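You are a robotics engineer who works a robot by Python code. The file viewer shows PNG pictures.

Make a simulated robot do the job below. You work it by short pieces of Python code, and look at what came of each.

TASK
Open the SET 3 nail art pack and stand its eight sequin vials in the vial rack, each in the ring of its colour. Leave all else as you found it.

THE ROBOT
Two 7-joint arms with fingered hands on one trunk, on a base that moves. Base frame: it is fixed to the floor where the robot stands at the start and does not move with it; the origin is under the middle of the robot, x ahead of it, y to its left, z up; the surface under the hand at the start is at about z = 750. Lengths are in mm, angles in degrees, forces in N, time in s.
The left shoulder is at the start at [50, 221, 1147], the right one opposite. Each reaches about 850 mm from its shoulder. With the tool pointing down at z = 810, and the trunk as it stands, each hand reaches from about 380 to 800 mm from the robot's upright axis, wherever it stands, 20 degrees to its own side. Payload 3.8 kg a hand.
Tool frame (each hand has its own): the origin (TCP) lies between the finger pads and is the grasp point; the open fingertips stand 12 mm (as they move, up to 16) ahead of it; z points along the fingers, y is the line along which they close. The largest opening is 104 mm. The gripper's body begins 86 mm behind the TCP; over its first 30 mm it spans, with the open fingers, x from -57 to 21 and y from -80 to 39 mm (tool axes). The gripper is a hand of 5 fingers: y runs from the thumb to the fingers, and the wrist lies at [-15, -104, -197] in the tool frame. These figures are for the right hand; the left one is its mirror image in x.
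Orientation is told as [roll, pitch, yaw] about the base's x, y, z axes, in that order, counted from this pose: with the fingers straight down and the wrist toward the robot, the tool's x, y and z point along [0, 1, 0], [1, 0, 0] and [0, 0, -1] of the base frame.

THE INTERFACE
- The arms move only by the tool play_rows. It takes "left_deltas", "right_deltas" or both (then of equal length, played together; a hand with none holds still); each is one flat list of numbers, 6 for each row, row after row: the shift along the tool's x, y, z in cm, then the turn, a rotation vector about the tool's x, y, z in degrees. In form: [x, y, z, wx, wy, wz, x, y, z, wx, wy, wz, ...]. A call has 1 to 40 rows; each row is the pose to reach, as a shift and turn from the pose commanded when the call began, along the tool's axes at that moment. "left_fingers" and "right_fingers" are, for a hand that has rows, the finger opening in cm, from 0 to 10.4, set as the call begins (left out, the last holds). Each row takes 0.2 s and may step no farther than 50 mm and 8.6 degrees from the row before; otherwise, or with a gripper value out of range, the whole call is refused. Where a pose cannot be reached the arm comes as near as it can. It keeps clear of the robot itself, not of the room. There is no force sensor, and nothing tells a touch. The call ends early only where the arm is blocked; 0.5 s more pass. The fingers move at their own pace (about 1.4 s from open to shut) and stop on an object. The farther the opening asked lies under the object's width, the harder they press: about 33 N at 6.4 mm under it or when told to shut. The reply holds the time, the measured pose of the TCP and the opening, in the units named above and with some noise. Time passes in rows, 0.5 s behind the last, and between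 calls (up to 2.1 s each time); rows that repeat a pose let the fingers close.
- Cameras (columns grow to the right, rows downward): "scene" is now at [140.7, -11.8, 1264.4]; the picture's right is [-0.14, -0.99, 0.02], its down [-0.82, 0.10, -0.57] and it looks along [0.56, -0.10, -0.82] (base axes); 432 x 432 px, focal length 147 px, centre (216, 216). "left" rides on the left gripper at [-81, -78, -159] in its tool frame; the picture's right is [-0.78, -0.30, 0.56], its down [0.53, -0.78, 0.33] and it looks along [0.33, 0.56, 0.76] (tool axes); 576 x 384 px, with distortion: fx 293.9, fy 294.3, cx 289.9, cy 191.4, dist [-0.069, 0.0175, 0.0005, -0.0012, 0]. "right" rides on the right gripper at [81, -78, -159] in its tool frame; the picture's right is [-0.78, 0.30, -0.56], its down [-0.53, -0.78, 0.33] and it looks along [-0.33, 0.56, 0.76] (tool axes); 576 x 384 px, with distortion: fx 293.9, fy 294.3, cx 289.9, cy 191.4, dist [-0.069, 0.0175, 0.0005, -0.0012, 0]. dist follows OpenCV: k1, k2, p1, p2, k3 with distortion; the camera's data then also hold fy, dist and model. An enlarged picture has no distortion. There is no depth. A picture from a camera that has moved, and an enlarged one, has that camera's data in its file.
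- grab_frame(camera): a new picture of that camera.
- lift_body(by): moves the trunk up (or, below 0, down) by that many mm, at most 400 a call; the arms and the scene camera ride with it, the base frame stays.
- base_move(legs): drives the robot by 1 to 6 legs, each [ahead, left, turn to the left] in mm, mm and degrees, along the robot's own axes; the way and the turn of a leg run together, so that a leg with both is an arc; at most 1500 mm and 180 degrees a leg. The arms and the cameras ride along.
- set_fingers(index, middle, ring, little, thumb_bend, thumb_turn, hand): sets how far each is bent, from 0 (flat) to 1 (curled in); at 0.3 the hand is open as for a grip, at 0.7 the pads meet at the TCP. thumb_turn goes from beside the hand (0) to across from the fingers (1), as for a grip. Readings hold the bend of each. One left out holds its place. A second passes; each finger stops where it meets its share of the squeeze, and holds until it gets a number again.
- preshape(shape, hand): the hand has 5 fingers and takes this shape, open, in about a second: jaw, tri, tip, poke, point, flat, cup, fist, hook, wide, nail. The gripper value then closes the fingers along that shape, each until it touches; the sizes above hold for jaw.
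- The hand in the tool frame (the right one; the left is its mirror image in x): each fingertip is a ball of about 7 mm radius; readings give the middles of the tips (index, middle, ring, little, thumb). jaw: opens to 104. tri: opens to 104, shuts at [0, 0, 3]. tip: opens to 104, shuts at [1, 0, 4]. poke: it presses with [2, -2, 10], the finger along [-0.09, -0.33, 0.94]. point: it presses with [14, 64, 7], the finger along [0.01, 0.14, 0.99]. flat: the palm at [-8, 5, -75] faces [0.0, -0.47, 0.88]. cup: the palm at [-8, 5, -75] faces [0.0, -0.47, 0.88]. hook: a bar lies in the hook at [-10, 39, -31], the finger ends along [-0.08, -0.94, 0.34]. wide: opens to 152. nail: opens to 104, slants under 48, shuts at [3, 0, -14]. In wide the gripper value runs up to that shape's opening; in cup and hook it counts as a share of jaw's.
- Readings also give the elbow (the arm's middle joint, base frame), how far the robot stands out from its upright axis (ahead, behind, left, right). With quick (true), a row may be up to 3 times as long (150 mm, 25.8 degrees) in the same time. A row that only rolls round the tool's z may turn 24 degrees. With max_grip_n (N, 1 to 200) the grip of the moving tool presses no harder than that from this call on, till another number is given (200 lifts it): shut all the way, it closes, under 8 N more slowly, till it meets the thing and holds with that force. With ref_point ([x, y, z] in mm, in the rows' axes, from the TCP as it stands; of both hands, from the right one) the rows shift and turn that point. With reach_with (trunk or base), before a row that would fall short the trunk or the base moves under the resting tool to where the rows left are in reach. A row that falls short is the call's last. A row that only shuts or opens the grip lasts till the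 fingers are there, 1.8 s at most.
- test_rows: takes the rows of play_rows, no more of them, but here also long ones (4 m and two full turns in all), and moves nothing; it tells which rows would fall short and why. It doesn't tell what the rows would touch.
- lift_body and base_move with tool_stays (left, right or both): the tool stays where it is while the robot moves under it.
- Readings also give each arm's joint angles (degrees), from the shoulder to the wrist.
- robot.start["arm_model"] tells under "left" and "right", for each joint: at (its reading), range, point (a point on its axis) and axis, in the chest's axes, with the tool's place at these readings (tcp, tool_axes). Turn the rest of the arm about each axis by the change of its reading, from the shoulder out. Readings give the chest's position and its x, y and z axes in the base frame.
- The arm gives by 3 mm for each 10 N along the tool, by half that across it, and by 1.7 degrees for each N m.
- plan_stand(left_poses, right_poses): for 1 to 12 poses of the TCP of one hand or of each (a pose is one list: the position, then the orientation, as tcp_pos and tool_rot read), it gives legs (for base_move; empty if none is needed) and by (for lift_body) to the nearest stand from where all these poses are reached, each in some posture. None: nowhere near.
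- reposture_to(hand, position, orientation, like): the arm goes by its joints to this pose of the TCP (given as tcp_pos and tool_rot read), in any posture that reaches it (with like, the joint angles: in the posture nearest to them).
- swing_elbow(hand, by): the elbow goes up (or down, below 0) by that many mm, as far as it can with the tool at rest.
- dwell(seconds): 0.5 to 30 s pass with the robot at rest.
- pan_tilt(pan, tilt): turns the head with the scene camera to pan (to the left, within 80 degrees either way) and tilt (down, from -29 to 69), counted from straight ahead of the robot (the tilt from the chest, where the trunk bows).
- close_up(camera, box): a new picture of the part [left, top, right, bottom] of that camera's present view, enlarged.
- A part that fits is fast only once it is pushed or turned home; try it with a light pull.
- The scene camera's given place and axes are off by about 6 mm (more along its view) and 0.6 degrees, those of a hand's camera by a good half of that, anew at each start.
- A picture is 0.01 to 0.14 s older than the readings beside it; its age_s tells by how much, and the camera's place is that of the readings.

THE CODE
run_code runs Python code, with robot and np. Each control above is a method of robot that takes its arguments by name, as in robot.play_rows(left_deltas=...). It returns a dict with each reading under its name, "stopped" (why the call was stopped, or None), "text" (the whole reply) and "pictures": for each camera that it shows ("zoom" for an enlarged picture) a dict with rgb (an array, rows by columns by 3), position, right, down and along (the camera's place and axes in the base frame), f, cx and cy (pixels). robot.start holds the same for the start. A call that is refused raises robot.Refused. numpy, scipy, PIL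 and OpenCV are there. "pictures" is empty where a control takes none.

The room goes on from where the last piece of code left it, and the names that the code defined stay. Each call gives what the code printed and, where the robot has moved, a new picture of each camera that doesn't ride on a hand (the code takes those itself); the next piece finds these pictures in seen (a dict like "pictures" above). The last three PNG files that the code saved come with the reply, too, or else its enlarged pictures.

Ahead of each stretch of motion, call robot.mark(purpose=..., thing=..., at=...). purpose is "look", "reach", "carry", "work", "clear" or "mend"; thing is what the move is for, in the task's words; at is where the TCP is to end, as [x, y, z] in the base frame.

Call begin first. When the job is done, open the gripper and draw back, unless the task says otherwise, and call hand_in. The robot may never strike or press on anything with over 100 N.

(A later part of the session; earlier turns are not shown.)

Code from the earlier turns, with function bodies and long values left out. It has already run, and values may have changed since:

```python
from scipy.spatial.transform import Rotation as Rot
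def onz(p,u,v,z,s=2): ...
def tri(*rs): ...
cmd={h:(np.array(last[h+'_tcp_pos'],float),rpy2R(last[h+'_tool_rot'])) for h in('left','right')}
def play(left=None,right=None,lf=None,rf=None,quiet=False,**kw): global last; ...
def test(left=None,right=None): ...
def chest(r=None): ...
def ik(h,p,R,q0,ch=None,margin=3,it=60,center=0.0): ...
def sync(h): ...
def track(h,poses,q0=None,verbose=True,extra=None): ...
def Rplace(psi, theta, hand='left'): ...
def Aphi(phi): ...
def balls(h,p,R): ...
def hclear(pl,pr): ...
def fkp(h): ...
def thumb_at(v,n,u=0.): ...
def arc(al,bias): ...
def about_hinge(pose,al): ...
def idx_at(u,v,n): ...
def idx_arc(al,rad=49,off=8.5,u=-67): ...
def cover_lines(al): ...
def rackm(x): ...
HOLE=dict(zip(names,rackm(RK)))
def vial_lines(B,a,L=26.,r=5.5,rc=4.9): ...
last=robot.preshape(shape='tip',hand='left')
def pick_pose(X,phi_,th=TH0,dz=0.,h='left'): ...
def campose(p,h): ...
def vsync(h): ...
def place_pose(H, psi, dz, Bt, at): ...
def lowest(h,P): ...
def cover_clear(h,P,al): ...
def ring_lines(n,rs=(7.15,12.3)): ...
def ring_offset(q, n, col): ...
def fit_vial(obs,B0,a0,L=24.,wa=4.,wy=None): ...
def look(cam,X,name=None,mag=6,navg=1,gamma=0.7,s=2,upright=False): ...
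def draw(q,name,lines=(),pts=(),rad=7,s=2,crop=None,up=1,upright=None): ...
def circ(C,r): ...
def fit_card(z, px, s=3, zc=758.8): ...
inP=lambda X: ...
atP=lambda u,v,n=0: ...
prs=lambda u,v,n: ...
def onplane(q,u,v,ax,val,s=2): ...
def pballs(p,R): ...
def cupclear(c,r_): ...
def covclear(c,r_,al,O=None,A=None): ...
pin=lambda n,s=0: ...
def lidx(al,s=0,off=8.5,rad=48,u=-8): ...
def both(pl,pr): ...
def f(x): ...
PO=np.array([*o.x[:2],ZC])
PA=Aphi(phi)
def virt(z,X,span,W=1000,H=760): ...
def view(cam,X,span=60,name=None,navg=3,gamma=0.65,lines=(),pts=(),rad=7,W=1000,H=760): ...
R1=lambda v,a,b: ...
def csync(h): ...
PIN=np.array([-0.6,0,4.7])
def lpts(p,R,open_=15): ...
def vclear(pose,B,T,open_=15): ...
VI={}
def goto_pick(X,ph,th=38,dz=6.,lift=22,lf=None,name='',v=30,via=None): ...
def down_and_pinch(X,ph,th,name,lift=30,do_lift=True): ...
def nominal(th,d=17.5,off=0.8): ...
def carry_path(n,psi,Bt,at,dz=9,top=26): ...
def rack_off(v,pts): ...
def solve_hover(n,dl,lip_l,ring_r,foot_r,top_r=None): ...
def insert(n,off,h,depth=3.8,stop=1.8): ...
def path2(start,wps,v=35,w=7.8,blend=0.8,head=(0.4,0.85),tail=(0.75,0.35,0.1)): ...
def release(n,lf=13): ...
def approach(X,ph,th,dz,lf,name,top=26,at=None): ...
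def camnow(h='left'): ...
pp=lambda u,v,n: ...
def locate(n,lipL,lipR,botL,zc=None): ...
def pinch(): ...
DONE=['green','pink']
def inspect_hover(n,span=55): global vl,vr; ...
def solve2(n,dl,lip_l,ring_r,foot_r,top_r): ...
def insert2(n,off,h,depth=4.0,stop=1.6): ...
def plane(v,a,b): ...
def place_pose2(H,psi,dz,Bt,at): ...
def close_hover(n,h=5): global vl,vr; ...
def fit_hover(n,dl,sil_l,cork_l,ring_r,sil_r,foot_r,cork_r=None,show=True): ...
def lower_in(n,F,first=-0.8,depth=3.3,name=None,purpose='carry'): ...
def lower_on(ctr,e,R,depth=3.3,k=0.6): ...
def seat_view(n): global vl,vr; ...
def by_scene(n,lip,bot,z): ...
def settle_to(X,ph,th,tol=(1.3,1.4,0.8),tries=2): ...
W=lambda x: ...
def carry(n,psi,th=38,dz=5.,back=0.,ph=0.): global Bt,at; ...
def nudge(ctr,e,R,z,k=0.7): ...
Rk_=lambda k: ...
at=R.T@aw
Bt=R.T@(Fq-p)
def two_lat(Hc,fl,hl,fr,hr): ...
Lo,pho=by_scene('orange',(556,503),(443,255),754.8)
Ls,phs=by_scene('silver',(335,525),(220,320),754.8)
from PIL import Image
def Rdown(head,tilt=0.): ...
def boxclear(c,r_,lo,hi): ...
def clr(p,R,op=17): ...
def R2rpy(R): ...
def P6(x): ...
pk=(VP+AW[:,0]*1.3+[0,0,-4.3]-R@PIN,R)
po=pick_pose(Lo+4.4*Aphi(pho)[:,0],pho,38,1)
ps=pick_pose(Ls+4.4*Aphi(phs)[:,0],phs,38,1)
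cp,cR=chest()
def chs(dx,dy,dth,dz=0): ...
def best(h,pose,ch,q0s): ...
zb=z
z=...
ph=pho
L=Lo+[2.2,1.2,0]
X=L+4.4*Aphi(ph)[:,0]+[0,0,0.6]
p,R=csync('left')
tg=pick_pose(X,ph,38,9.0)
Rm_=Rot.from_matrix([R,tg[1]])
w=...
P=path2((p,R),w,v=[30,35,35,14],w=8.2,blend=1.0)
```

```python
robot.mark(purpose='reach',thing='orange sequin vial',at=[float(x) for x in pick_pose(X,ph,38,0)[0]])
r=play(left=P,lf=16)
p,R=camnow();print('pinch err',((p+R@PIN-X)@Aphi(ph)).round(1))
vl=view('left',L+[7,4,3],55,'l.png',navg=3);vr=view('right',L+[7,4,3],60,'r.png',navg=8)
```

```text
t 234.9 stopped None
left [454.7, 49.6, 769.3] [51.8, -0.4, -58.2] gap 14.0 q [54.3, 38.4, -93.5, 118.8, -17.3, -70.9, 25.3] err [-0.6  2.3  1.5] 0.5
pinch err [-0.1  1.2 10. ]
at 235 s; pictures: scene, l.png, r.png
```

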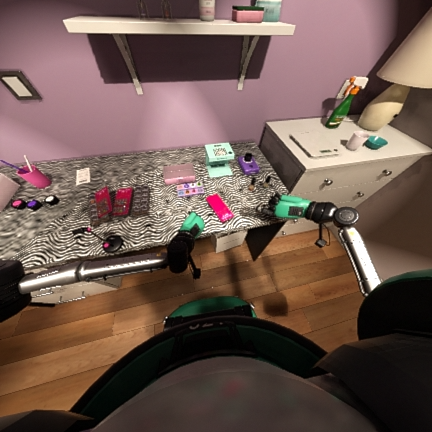

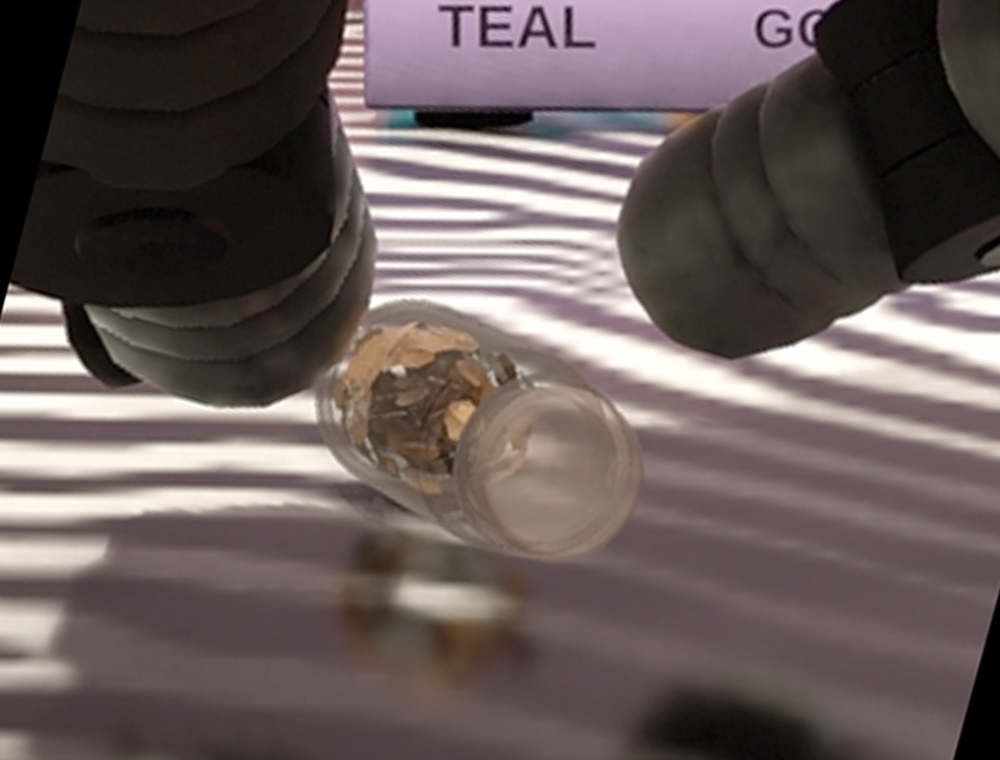

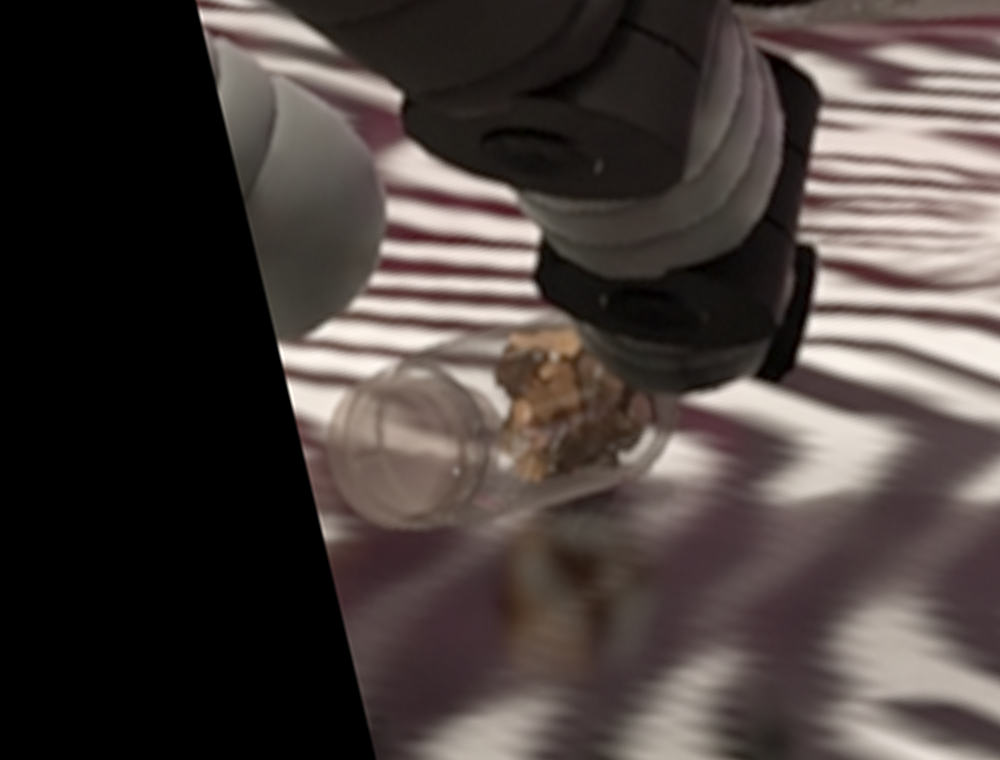

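```python
L,ph2=locate('orange',(545,469),(410,446),(408,390))
print(onz(vl,545,469,754.6,1).round(1))
p,R=camnow();print('pinch rel lip',((p+R@PIN-L)@Aphi(ph)).round(1), (p+R@PIN).round(1))
ft=np.array(last['left_fingertips']);print(ft[[0,4]],(p+ft[[0,4]]@R.T).round(1))
# where the tip balls really are, by triangulation
print('index',tri(R1(vl,735,240),R1(vr,680,280)))
```

```text
orange lip [454.2  47.2 754.8] [[-14.8 161.6  -5.7]] [0.2, 0.2] len 20.1 heading 31.2
[454.2  47.2 754.6]
pinch rel lip [ 4.2  0.7 10.6] [457.4  50.  765.4]
[[  0.   15.    4.5]
 [ -0.1 -16.3   3.3]] [[465.5  37.4 766.1]
 [448.1  63.4 766.5]]
index (array([467.8,  38.4, 765.1]), [0.3, 0.3])
at 235 s; pictures: none, as the robot has not moved
```

```python
ph=31.4;A=Aphi(ph);X=L+4.4*A[:,0]+[0,0,0.7]
p,R=camnow();pc,Rc=cmd['left'];d=X-(p+R@PIN);print(d.round(1))
play(left=[(pc+d*k,Rc) for k in (0.4,0.8,0.96,1)],quiet=True)
p,R=camnow();ea=(p+R@PIN-X)@A;print(ea.round(1))
if -1.1<ea[0]<2.0 and abs(ea[1])<1.8 and -1.2<ea[2]<0.7: pinch()
vl=view('left',L+[7,4,3],55,'l.png',navg=3);vr=view('right',L+[7,4,3],60,'r.png',navg=6)
```

```text
[ 0.5 -0.5 -9.9]
[-0.6  0.   0.2]
gap 5.6 [-0.5, 13.0, 4.9] [0.6, -11.0, 3.4] 236.8
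at 237 s; pictures: scene, l.png, r.png
```

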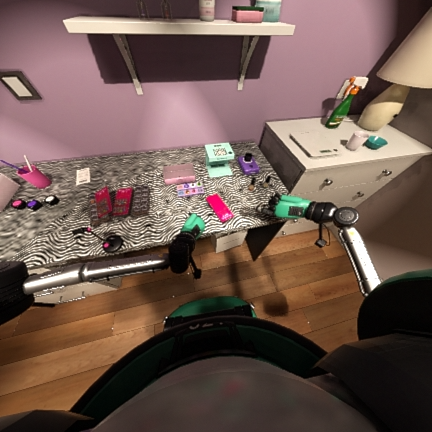

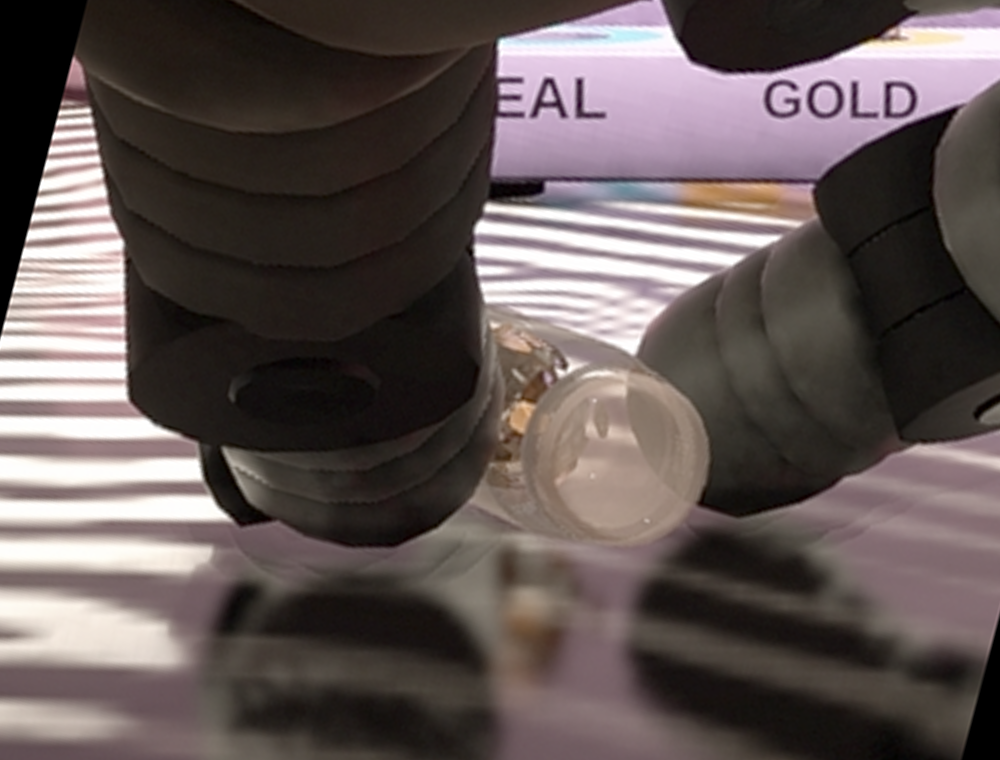

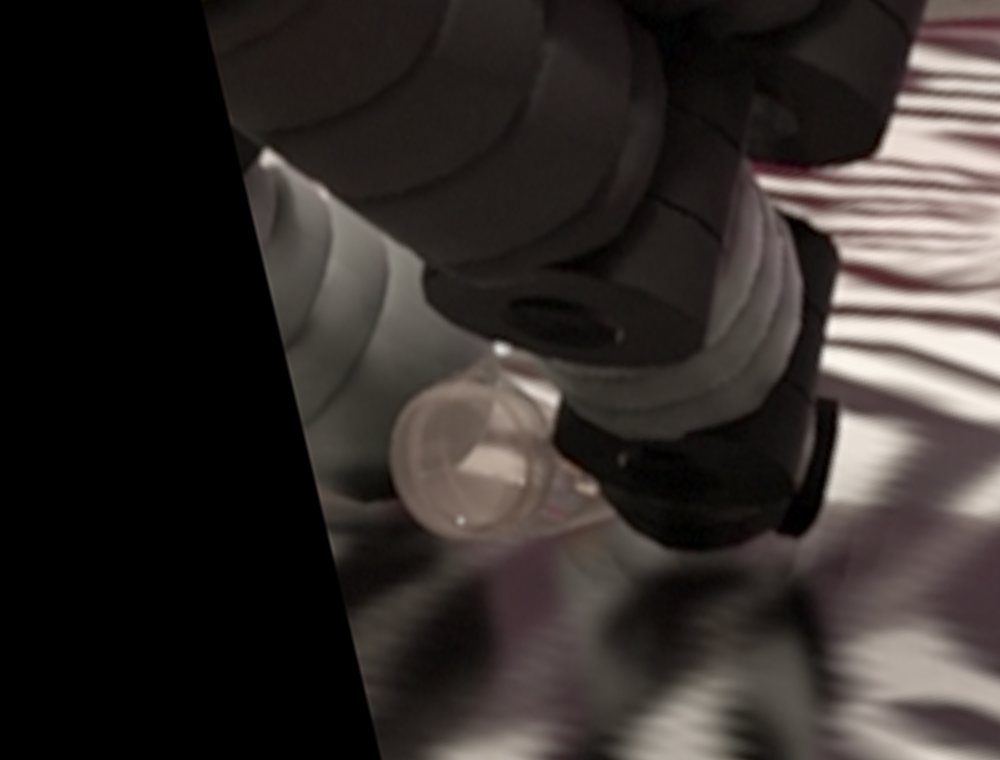

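```python
def sep(r):
    ft=np.array(r['left_fingertips']);return round(float(np.linalg.norm(ft[0]-ft[4])),1)
def carry2(n,psi,d=17.5,off=1.5,th=38,dz=5.,minsep=22.3,hoff=(0.5,0.8,0)):
    global Bt,at
    Bt,at=nominal(th,d=d,off=off)
    p,R=cmd['left'];H=HOLE[n]+np.array(hoff);E=place_pose2(H,psi,dz,Bt,at)
    robot.mark(purpose='carry',thing=n+' sequin vial',at=[float(x) for x in E[0]])
    r=play(left=[(p+[0,0,z],R) for z in (2.5,9,18)],quiet=True);print('lifted: tips apart',sep(r),r['left_fingertips'][0],r['left_fingertips'][4])
    if sep(r)<minsep: return False
    p,R=csync('left');Rm_=Rot.from_matrix([R,E[1]]);zt=E[0][2]+12
    w=[(np.array([*(0.8*p[:2]+0.2*E[0][:2]),800]),Rm_.mean([0.8,0.2]).as_matrix()),(np.array([*(0.3*p[:2]+0.7*E[0][:2]),max(zt+6,814)]),Rm_.mean([0.3,0.7]).as_matrix()),(np.array([*E[0][:2],zt]),Rm_.mean([0.04,0.96]).as_matrix()),E]
    P=path2((p,R),w,v=[35,35,30,12],w=8.2,blend=1.0)
    cl=[]
    for x in P:
        B=x[0]+x[1]@Bt;cl.append(min([vclear(x,HOLE[k]+[2,-1,0],HOLE[k]+[2,-1,15.5],9)[0] for k in DONE]+[np.hypot(max(np.linalg.norm((B-HOLE[k])[:2])-11,0),max(B[2]-HOLE[k][2]-15.5,0)) for k in DONE]))
    print(len(P),'rows; least clearance to standing vials',round(min(cl),1))
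    if min(cl)<3: return False
    r=play(left=P);print('tips apart',sep(r),r['left_fingertips'][0],r['left_fingertips'][4]);return True
ok=carry2('orange',-58);print(ok)
if ok: close_hover('orange')
else: vl=view('left',camnow()[0],55,'l.png');vr=view('right',camnow()[0],60,'r.png')
```

```text
lifted: tips apart 23.1 [-1.0, 12.3, 4.2] [0.1, -10.7, 3.0]
18 rows; least clearance to standing vials 24.4
t 241.8 stopped None
left [651.7, 78.6, 799.8] [-37.9, -0.2, 31.9] gap 6.0 q [43.6, 26.1, -46.9, 86.9, 11.1, -53.4, 93.5] err [-1.3 -1.2  0.5] 0.2
tips apart 23.1 [-1.0, 12.3, 4.2] [0.1, -10.7, 3.0]
True
model foot [-0.8  1.1  5.3]
at 242 s; pictures: scene, l.png, r.png
```

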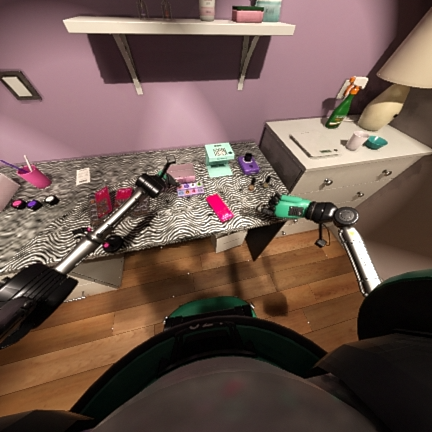

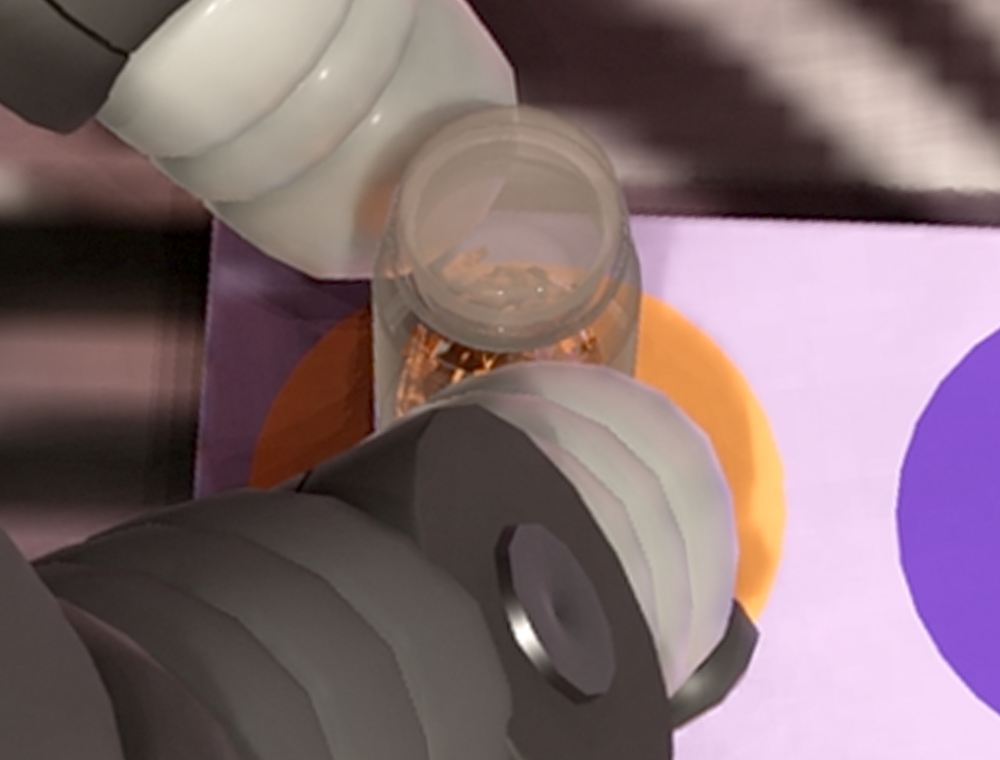

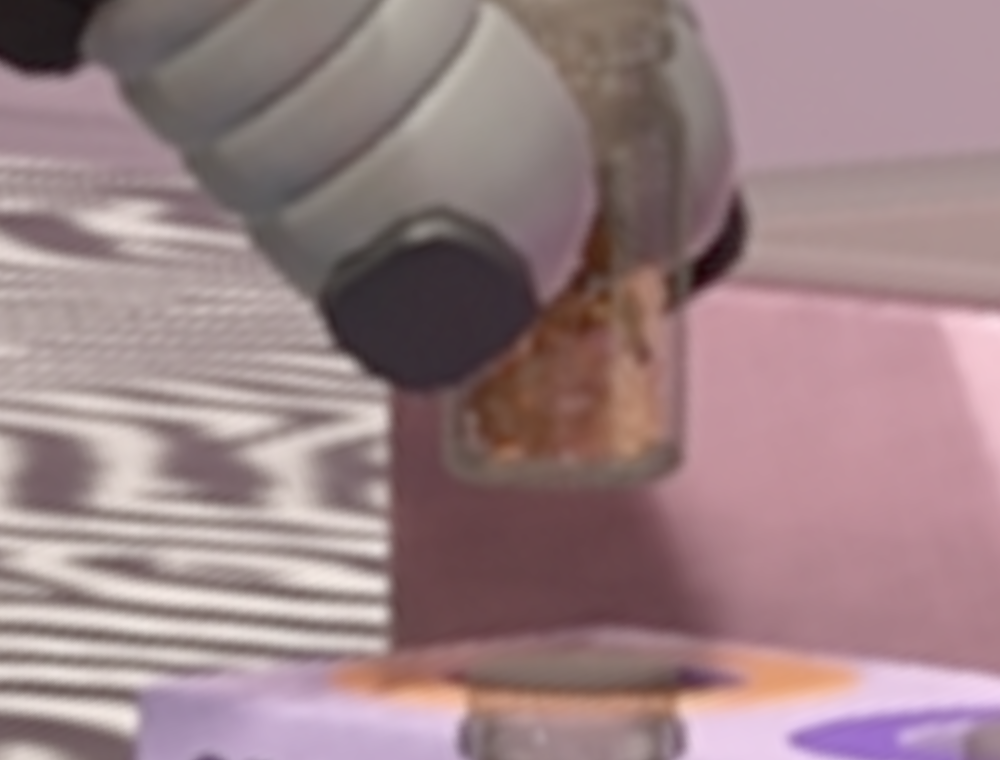

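```python
dl=rack_off(vl,[('orange',12.5,[(252,470),(300,356),(360,311),(650,298),(740,376),(786,510),(765,605)]),('purple',12.5,[(897,510),(932,388),(990,333),(935,650),(995,714)])])
F,a=fit_hover('orange',dl,[(372,290),(374,420),(642,290),(637,370)],(515,208),(593,677),[(443,420),(444,455),(690,150),(690,300),(688,450)],(566,472))
p,R=camnow();Fw=HOLE['orange']+dl+F;print('foot in tool',(R.T@(Fw-p)).round(1),'nominal',Bt.round(1))
ft=np.array(last['left_fingertips']);print('tips above foot',((p+ft[[0,4]]@R.T)-Fw).round(1))
```

```text
rack off [1.97 0.7 ] rms 0.14
foot [-1.17  0.59  9.5 ] +- [0.09 0.07] tilt [-0.3 -1.2] res [ 0.7  0.1 -1.5  1.1  1.3  0.5  0.2  1.2  1.  -1.1 -1.3  0.3 -0.1 -0.2]
foot in tool [ 5.9  0.9 16.5] nominal [ 9.  -0.5 19.4]
tips above foot [[  8.5   7.9  14. ]
 [-11.9  -3.   14.2]]
at 242 s; pictures: none, as the robot has not moved
```

```python
Bt=R.T@(Fw-p)
ctr,e,Rh=lower_in('orange',F)
close_hover('orange')
```

```text
foot now [ 0.74 -1.41  1.4 ]
model foot [ 2.7 -0.7  1.4]
at 243 s; pictures: scene, l.png, r.png
```

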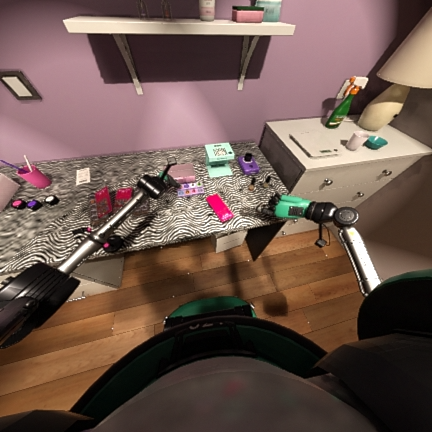

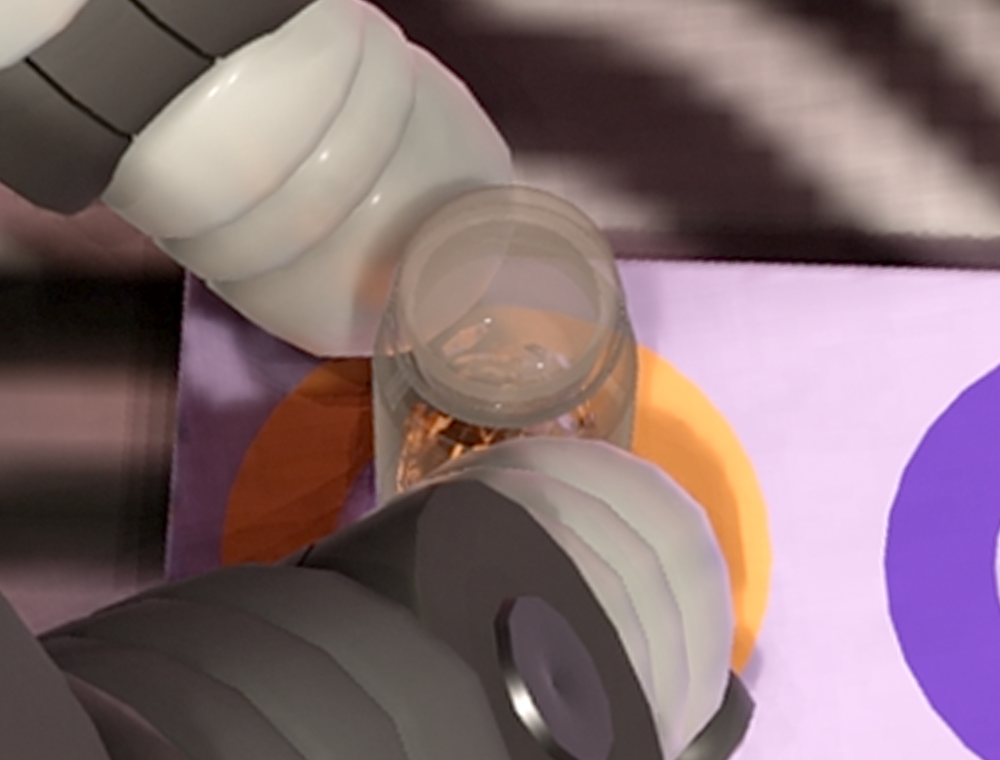

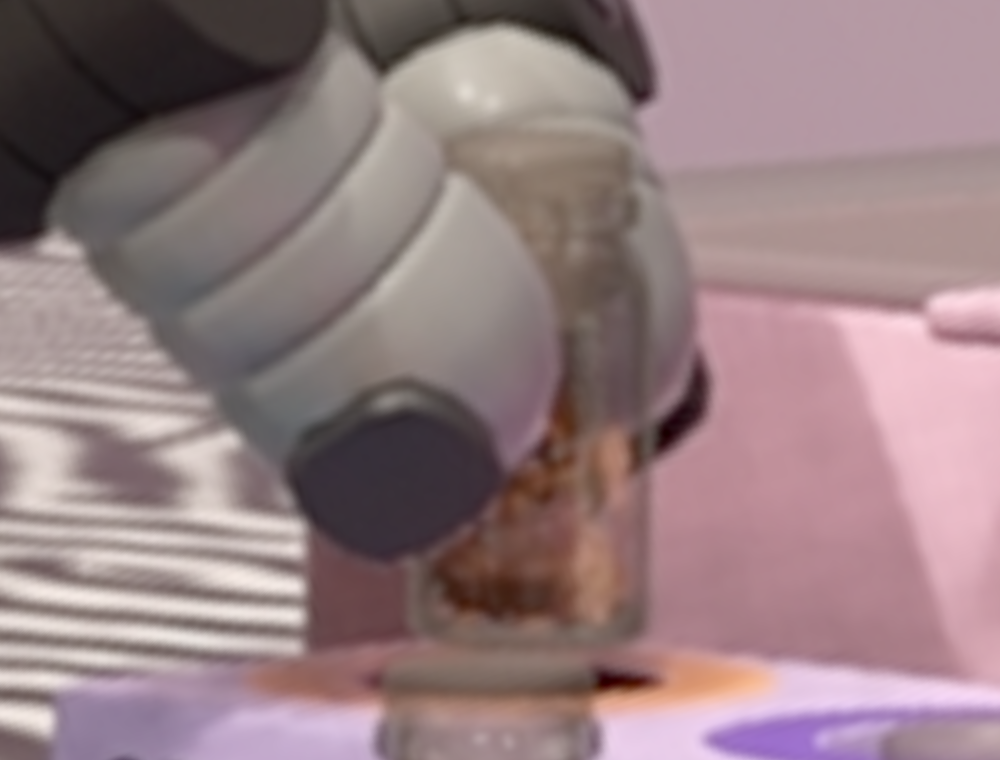

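```python
dl=rack_off(vl,[('orange',12.5,[(222,545),(262,425),(330,360),(640,347),(725,425),(771,555),(745,660)]),('purple',12.5,[(885,555),(915,440),(990,372),(920,690),(990,757)])])
F,a=fit_hover('orange',dl,[(372,370),(375,495),(637,360),(633,440)],(511,286),(510.5,678),[(406,580),(407,615),(652,320),(652,480),(651,610)],(528.5,634))
```

```text
rack off [ 1.53 -0.71] rms 0.23
foot [ 1.06 -0.03  1.9 ] +- [0.09 0.07] tilt [-0.3 -0.9] res [ 0.  -0.2 -1.9  0.6  1.4  0.7  0.4  1.1  1.1 -1.2 -1.6  0.4 -0.1 -0.2]
at 243 s; pictures: none, as the robot has not moved
```

```python
p0,Rh=camnow();ctr=p0-F;e=F.copy()
e=nudge(ctr,e,Rh,-1.0,0.7)
if np.linalg.norm(e[:2])<0.85: e=lower_on(ctr,e,Rh,4.3,0.5)
seat_view('orange')
```

```text
foot now [-0.74  0.95 -1.08]
at 244 s; pictures: scene, l.png, r.png
```

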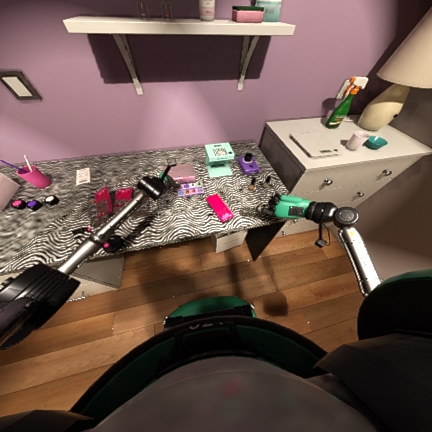

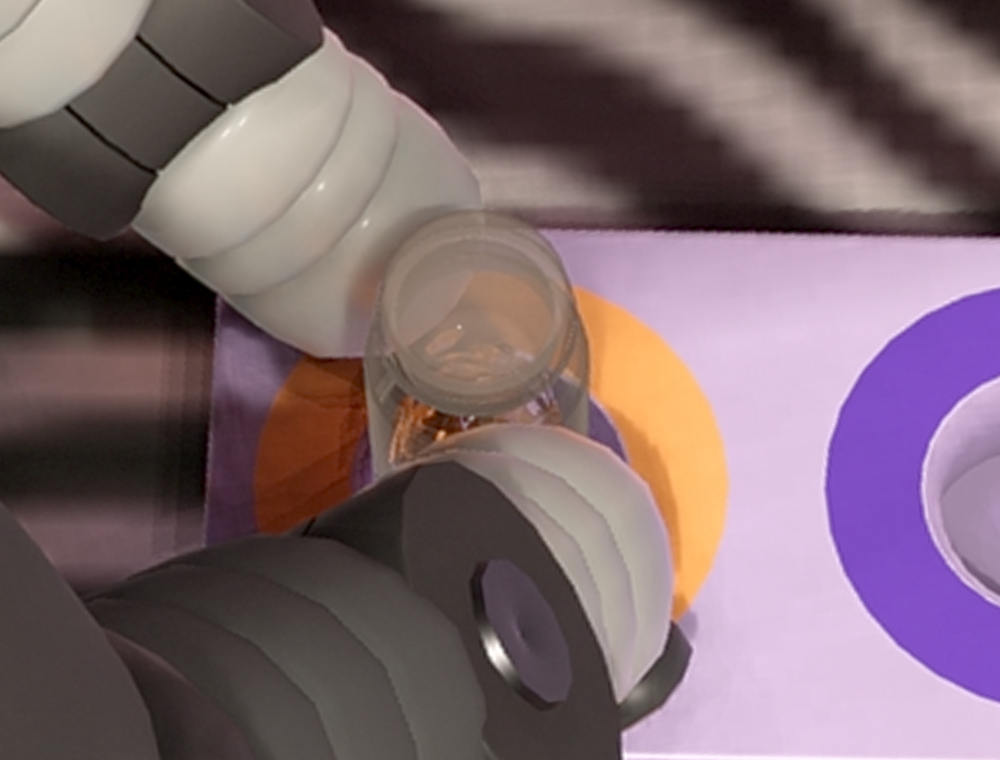

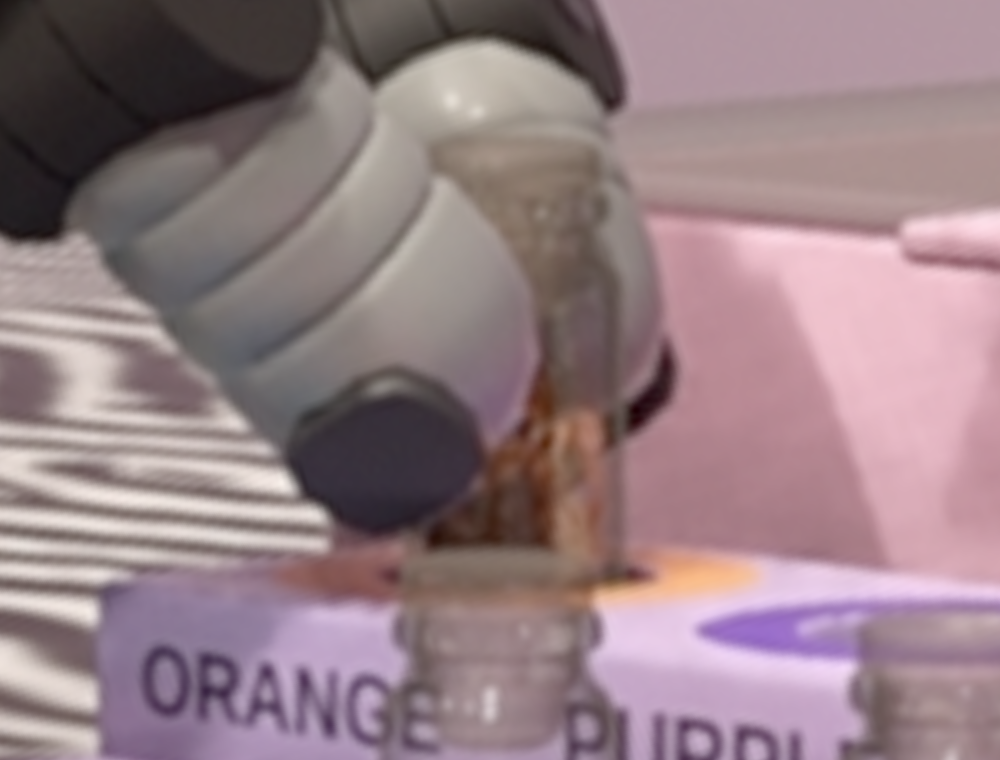

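```python
p0,Rh=camnow();F=np.array([0.2,0.6,-1.2]);ctr=p0-F;e=F.copy()
e=lower_on(ctr,e,Rh,4.3,0.4)
seat_view('orange');print(sep(last))
```

```text
foot now [ 2.13 -0.83 -3.91] 6.0 244.3
23.1
at 244 s; pictures: scene, l.png, r.png
```

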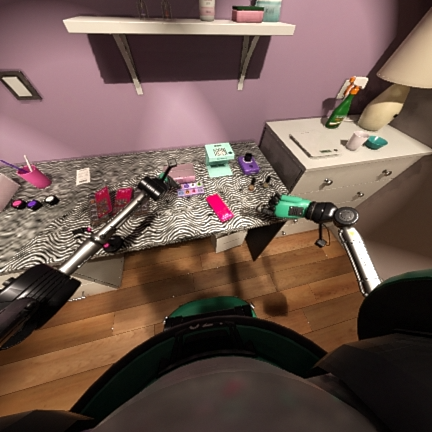

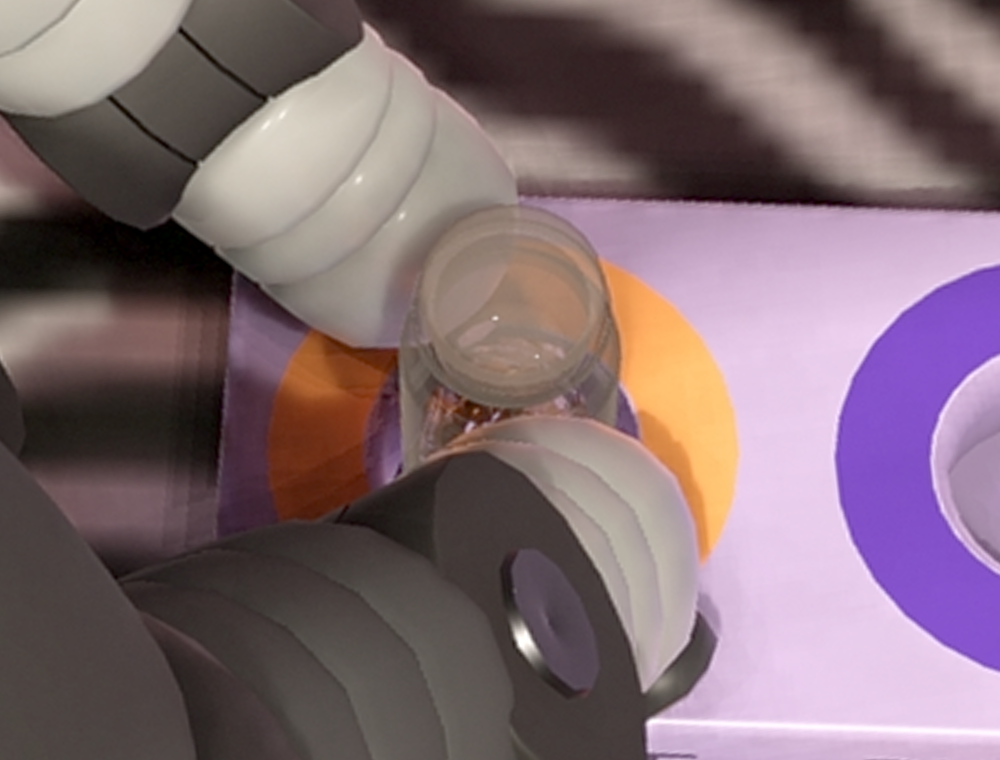

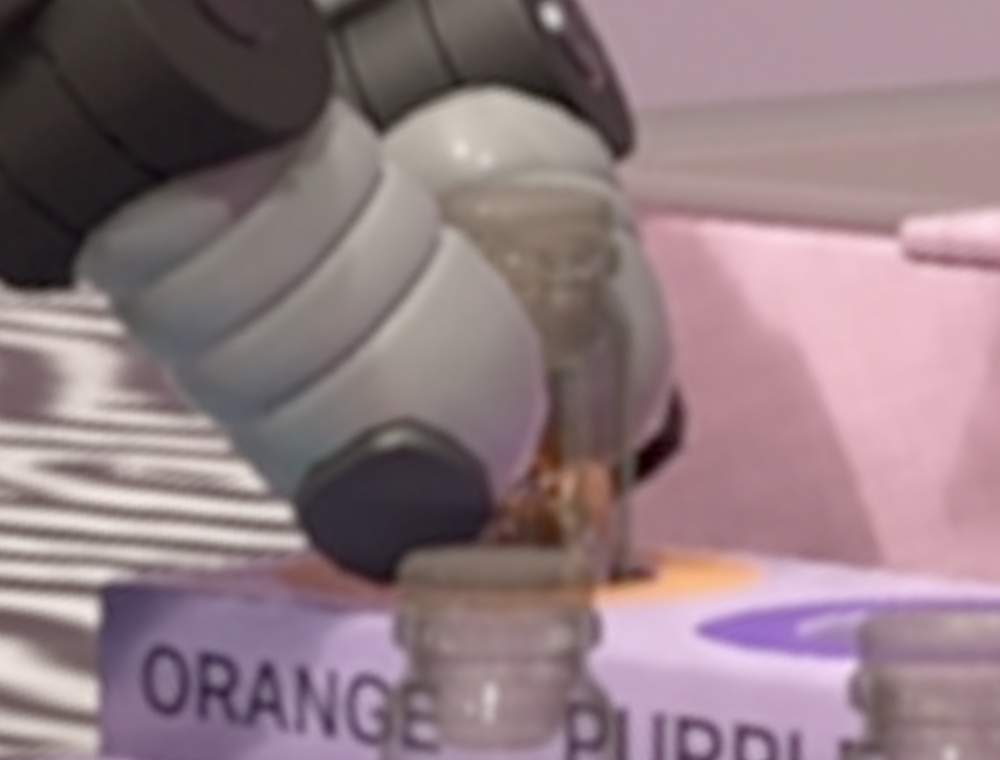

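```python
robot.mark(purpose='clear',thing='orange sequin vial',at=[float(x) for x in camnow()[0]])
r=play(left=[cmd['left']],lf=15.5,quiet=True);print(r['left_finger_gap'],r['left_fingertips'][0],r['left_fingertips'][4])
seat_view('orange');vs=view('scene',[550,-28,755],80,'s.png',navg=10)
```

```text
13.7 [-0.1, 14.8, 3.6] [-0.9, -15.6, 2.3]
at 246 s; pictures: scene, l.png, r.png, s.png
```

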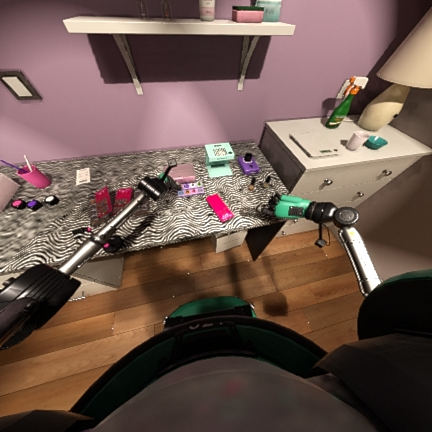

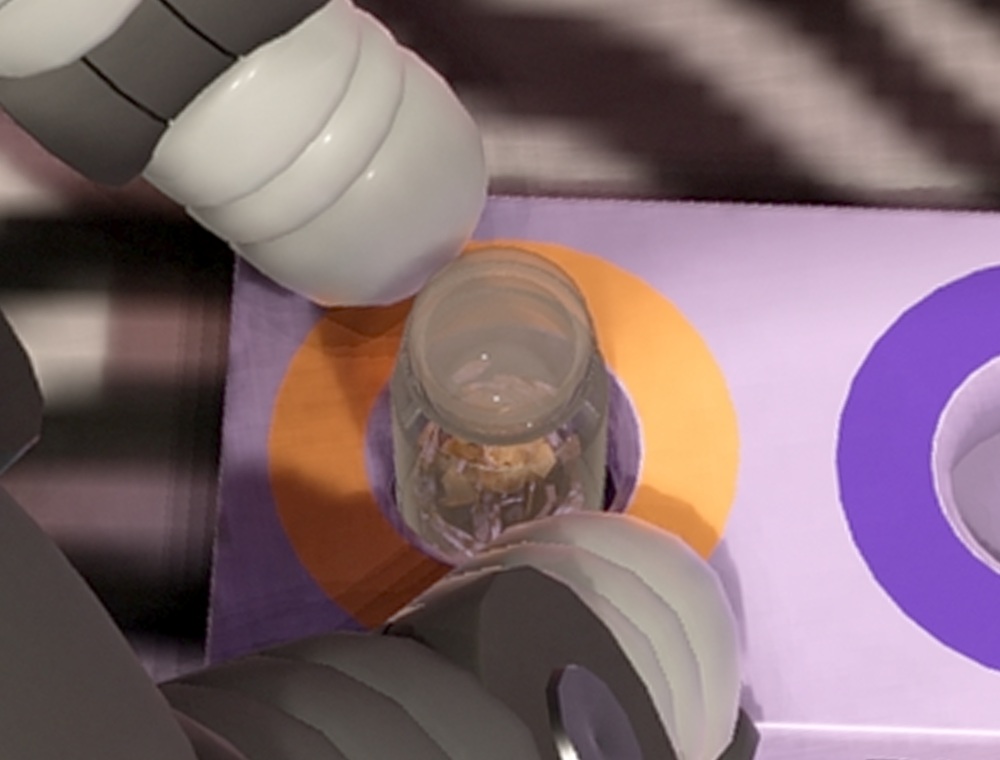

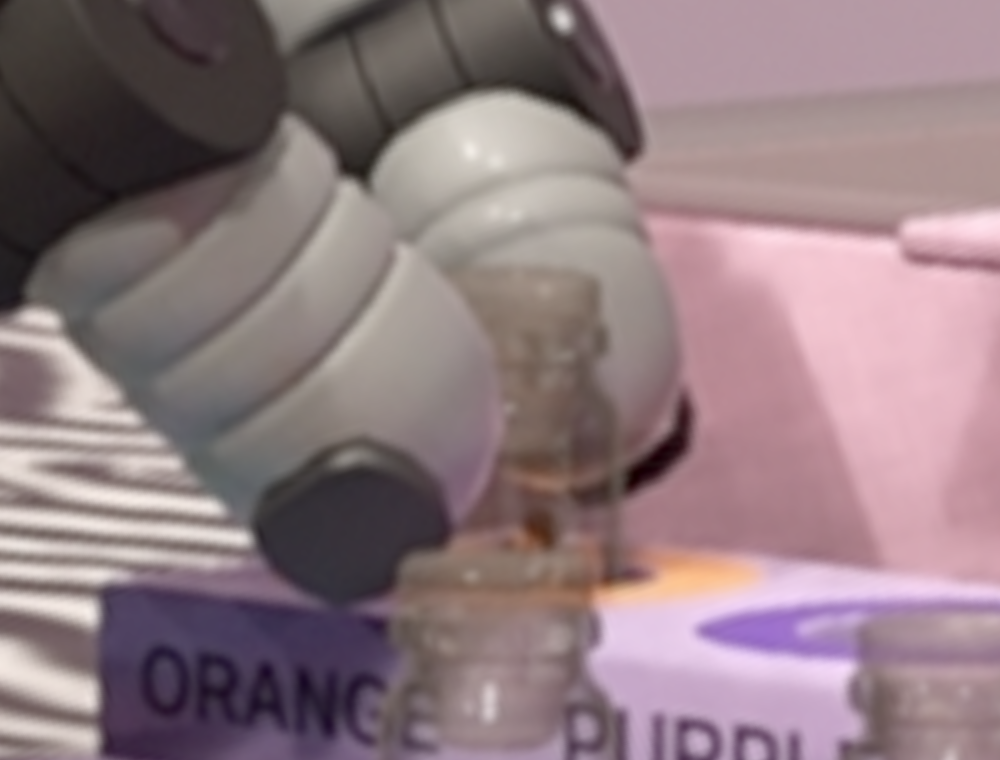

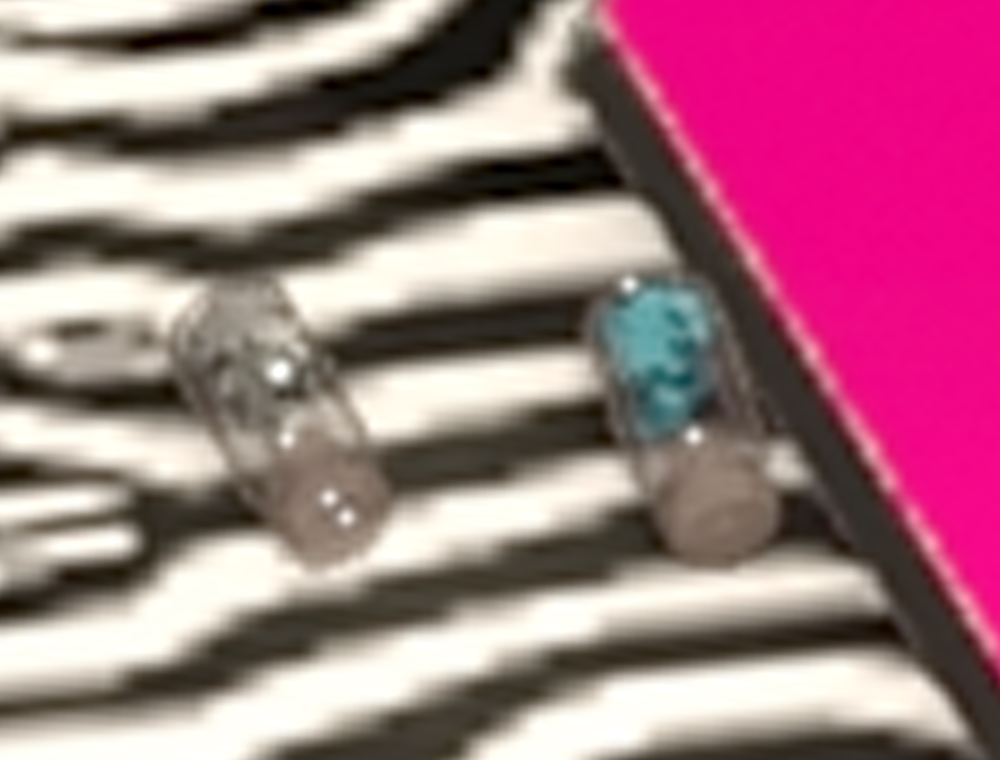

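```python
DONE.append('orange')
ph=phs;L=Ls+[1.8,0.8,0];X=L+3.6*Aphi(ph)[:,0]+[0,0,0.7]
tealB,tealT=VI['teal'][0]+[1.8,0.8,0],VI['teal'][1]+[1.8,0.8,0]
p,R=csync('left');tg=pick_pose(X,ph,38,10.0);Rm_=Rot.from_matrix([R,tg[1]]);bk=-Aphi(-58)[:,0]
P1=[(p+bk*1.5+[0,0,1.5],R),(p+bk*6+[0,0,8],R)]
w=[(p+bk*12+[-4,0,24],Rm_.mean([0.95,0.05]).as_matrix()),(np.array([590,35,822.]),Rm_.mean([0.5,0.5]).as_matrix()),(tg[0]+[3,3,18],Rm_.mean([0.06,0.94]).as_matrix()),tg]
P=P1+path2(P1[-1],w,v=[22,35,35,14],w=8.2,blend=1.0,head=(0.7,))
print(len(P),[min(vclear(x,HOLE[k]+[1.5,-0.7,0],HOLE[k]+[1.5,-0.7,15.5],16)[0] for k in DONE) for x in P])
def pk_clr(p,R,op=16):
    c,r_,i=lpts(p,R,op);x=(c-PO)@PA;D=np.linalg.norm(x-np.clip(x,[-74,-30,-12],[74,33.5,0]),axis=1)-r_
    return round(float((c[:,2]-r_).min()),1),'card',round(float(D.min()),1),'cover',covclear(c,r_,122),'teal',vclear((p,R),tealB,tealT,op)
_=track('left',P[2::3]+[P[-1],pick_pose(X,ph,38,0)],extra=pk_clr);r=test(left=P)
```

```text
21 [2.3, 3.7, 9.9, 13.7, 16.1, 20.9, 28.3, 32.0, 34.0, 37.4, 40.4, 40.4, 41.2, 44.5, 49.8, 56.8, 64.7, 71.5, 75.3, 76.4, 76.8]
[645.  85. 805.] q [ 43.  28. -46.  89.  11. -54.  91.] e 0.0 0.0 elb [220. 337. 936.] wr [485. 142. 951.] cam [558.  69. 978.] (793.1, 'card', 124.6, 'cover', (174, 21), 'teal', (130.7, 4))
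[623.  67. 815.] q [ 46.  30. -54.  95.   7. -56.  78.] e 0.0 0.0 elb [226. 348. 948.] wr [462. 119. 961.] cam [512.  25. 969.] (799.1, 'card', 107.9, 'cover', (161, 21), 'teal', (111.9, 3))
[601.  46. 819.] q [ 50.  32. -62. 100.   4. -57.  63.] e 0.0 0.0 elb [235. 352. 960.] wr [438.  92. 965.] cam [462.  -9. 944.] (801.8, 'card', 92.6, 'cover', (148, 21), 'teal', (93.2, 3))
[581.  26. 815.] q [ 54.  32. -70. 102.   0. -57.  48.] e 0.0 0.0 elb [245. 351. 969.] wr [414.  69. 957.] cam [417. -25. 906.] (797.3, 'card', 75.2, 'cover', (124, 0), 'teal', (75.7, 3))
[562.   7. 801.] q [ 56.  31. -78. 103.  -3. -55.  32.] e 0.0 0.0 elb [253. 346. 974.] wr [391.  49. 939.] cam [379. -22. 860.] (785.1, 'card', 48.1, 'cover', (97, 7), 'teal', (47.4, 0))
[545. -10. 783.] q [ 58.  29. -85. 102.  -6. -54.  16.] e 0.0 0.0 elb [259. 337. 975.] wr [371.  33. 917.] cam [354.  -9. 820.] (771.3, 'card', 24.6, 'cover', (74, 14), 'teal', (18.5, 0))
[541. -13. 769.] q [ 56.  28. -85. 101.  -8. -53.  12.] e 0.0 0.0 elb [254. 332. 966.] wr [367.  29. 902.] cam [349.  -6. 803.] (757.7, 'card', 11.4, 'cover', (66, 14), 'teal', (4.4, 0))
[541. -13. 769.] q [ 54.  28. -83. 101.  -9. -53.  10.] e 0.0 0.0 elb [249. 331. 960.] wr [367.  29. 902.] cam [349.  -6. 803.] (757.7, 'card', 11.4, 'cover', (66, 14), 'teal', (4.4, 0))
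[541. -13. 759.] q [ 52.  27. -82.  99. -10. -52.  10.] e 0.0 0.0 elb [243. 328. 952.] wr [367.  29. 892.] cam [349.  -6. 793.] (747.7, 'card', 6.2, 'cover', (63, 14), 'teal', (-5.0, 1))
every row is in reach
left fingertips at the last pose, as now bent (base frame): [[548.0, -25.0, 768.0], [506.0, -21.0, 807.0], [509.0, -17.0, 825.0], [511.0, -16.0, 839.0], [536.0, 3.0, 768.0]]
at 246 s; pictures: scene
```

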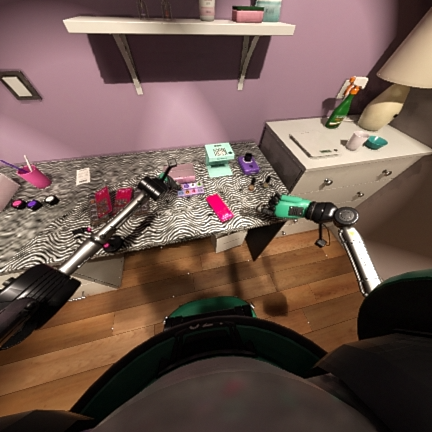

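```python
A=Aphi(ph)
for lat,dz in [(2,10),(2,6),(2,4.5),(4,3),(6,1.5),(7,0),(8,0),(9,0)]:
    x=pick_pose(X+A[:,1]*lat,ph,38,dz);print(lat,dz,vclear(x,tealB,tealT,16))
tg=pick_pose(X+A[:,1]*1.0,ph,38,9.0)
w=[(p+bk*12+[-4,0,24],Rm_.mean([0.95,0.05]).as_matrix()),(np.array([590,35,822.]),Rm_.mean([0.5,0.5]).as_matrix()),(tg[0]+[3,3,18],Rm_.mean([0.06,0.94]).as_matrix()),tg]
P=P1+path2(P1[-1],w,v=[22,35,35,14],w=8.2,blend=1.0,head=(0.7,))
robot.mark(purpose='reach',thing='silver sequin vial',at=[float(x) for x in pick_pose(X,ph,38,0)[0]])
r=play(left=P)
p,R=camnow();print('pinch err',((p+R@PIN-X)@Aphi(ph)).round(1))
vl=view('left',L+[7,-10,3],75,'l.png',navg=3);vr=view('right',L+[7,-10,3],75,'r.png',navg=8);vs=view('scene',[640,30,775],150,'s.png',navg=4)
```

```text
2 10 (5.1, 1)
2 6 (1.3, 1)
2 4.5 (-0.0, 1)
4 3 (-0.4, 1)
6 1.5 (-0.2, 1)
7 0 (-0.4, 1)
8 0 (0.4, 1)
9 0 (1.1, 1)
t 250.4 stopped None
left [539.7, -10.8, 767.2] [51.8, 0.0, -68.1] gap 13.7 q [62.6, 28.6, -92.8, 100.8, -7.4, -53.7, 19.1] err [-1.   1.5 -0.7] 0.2
pinch err [-1.1  3.6  7.1]
at 250 s; pictures: scene, l.png, r.png, s.png
```

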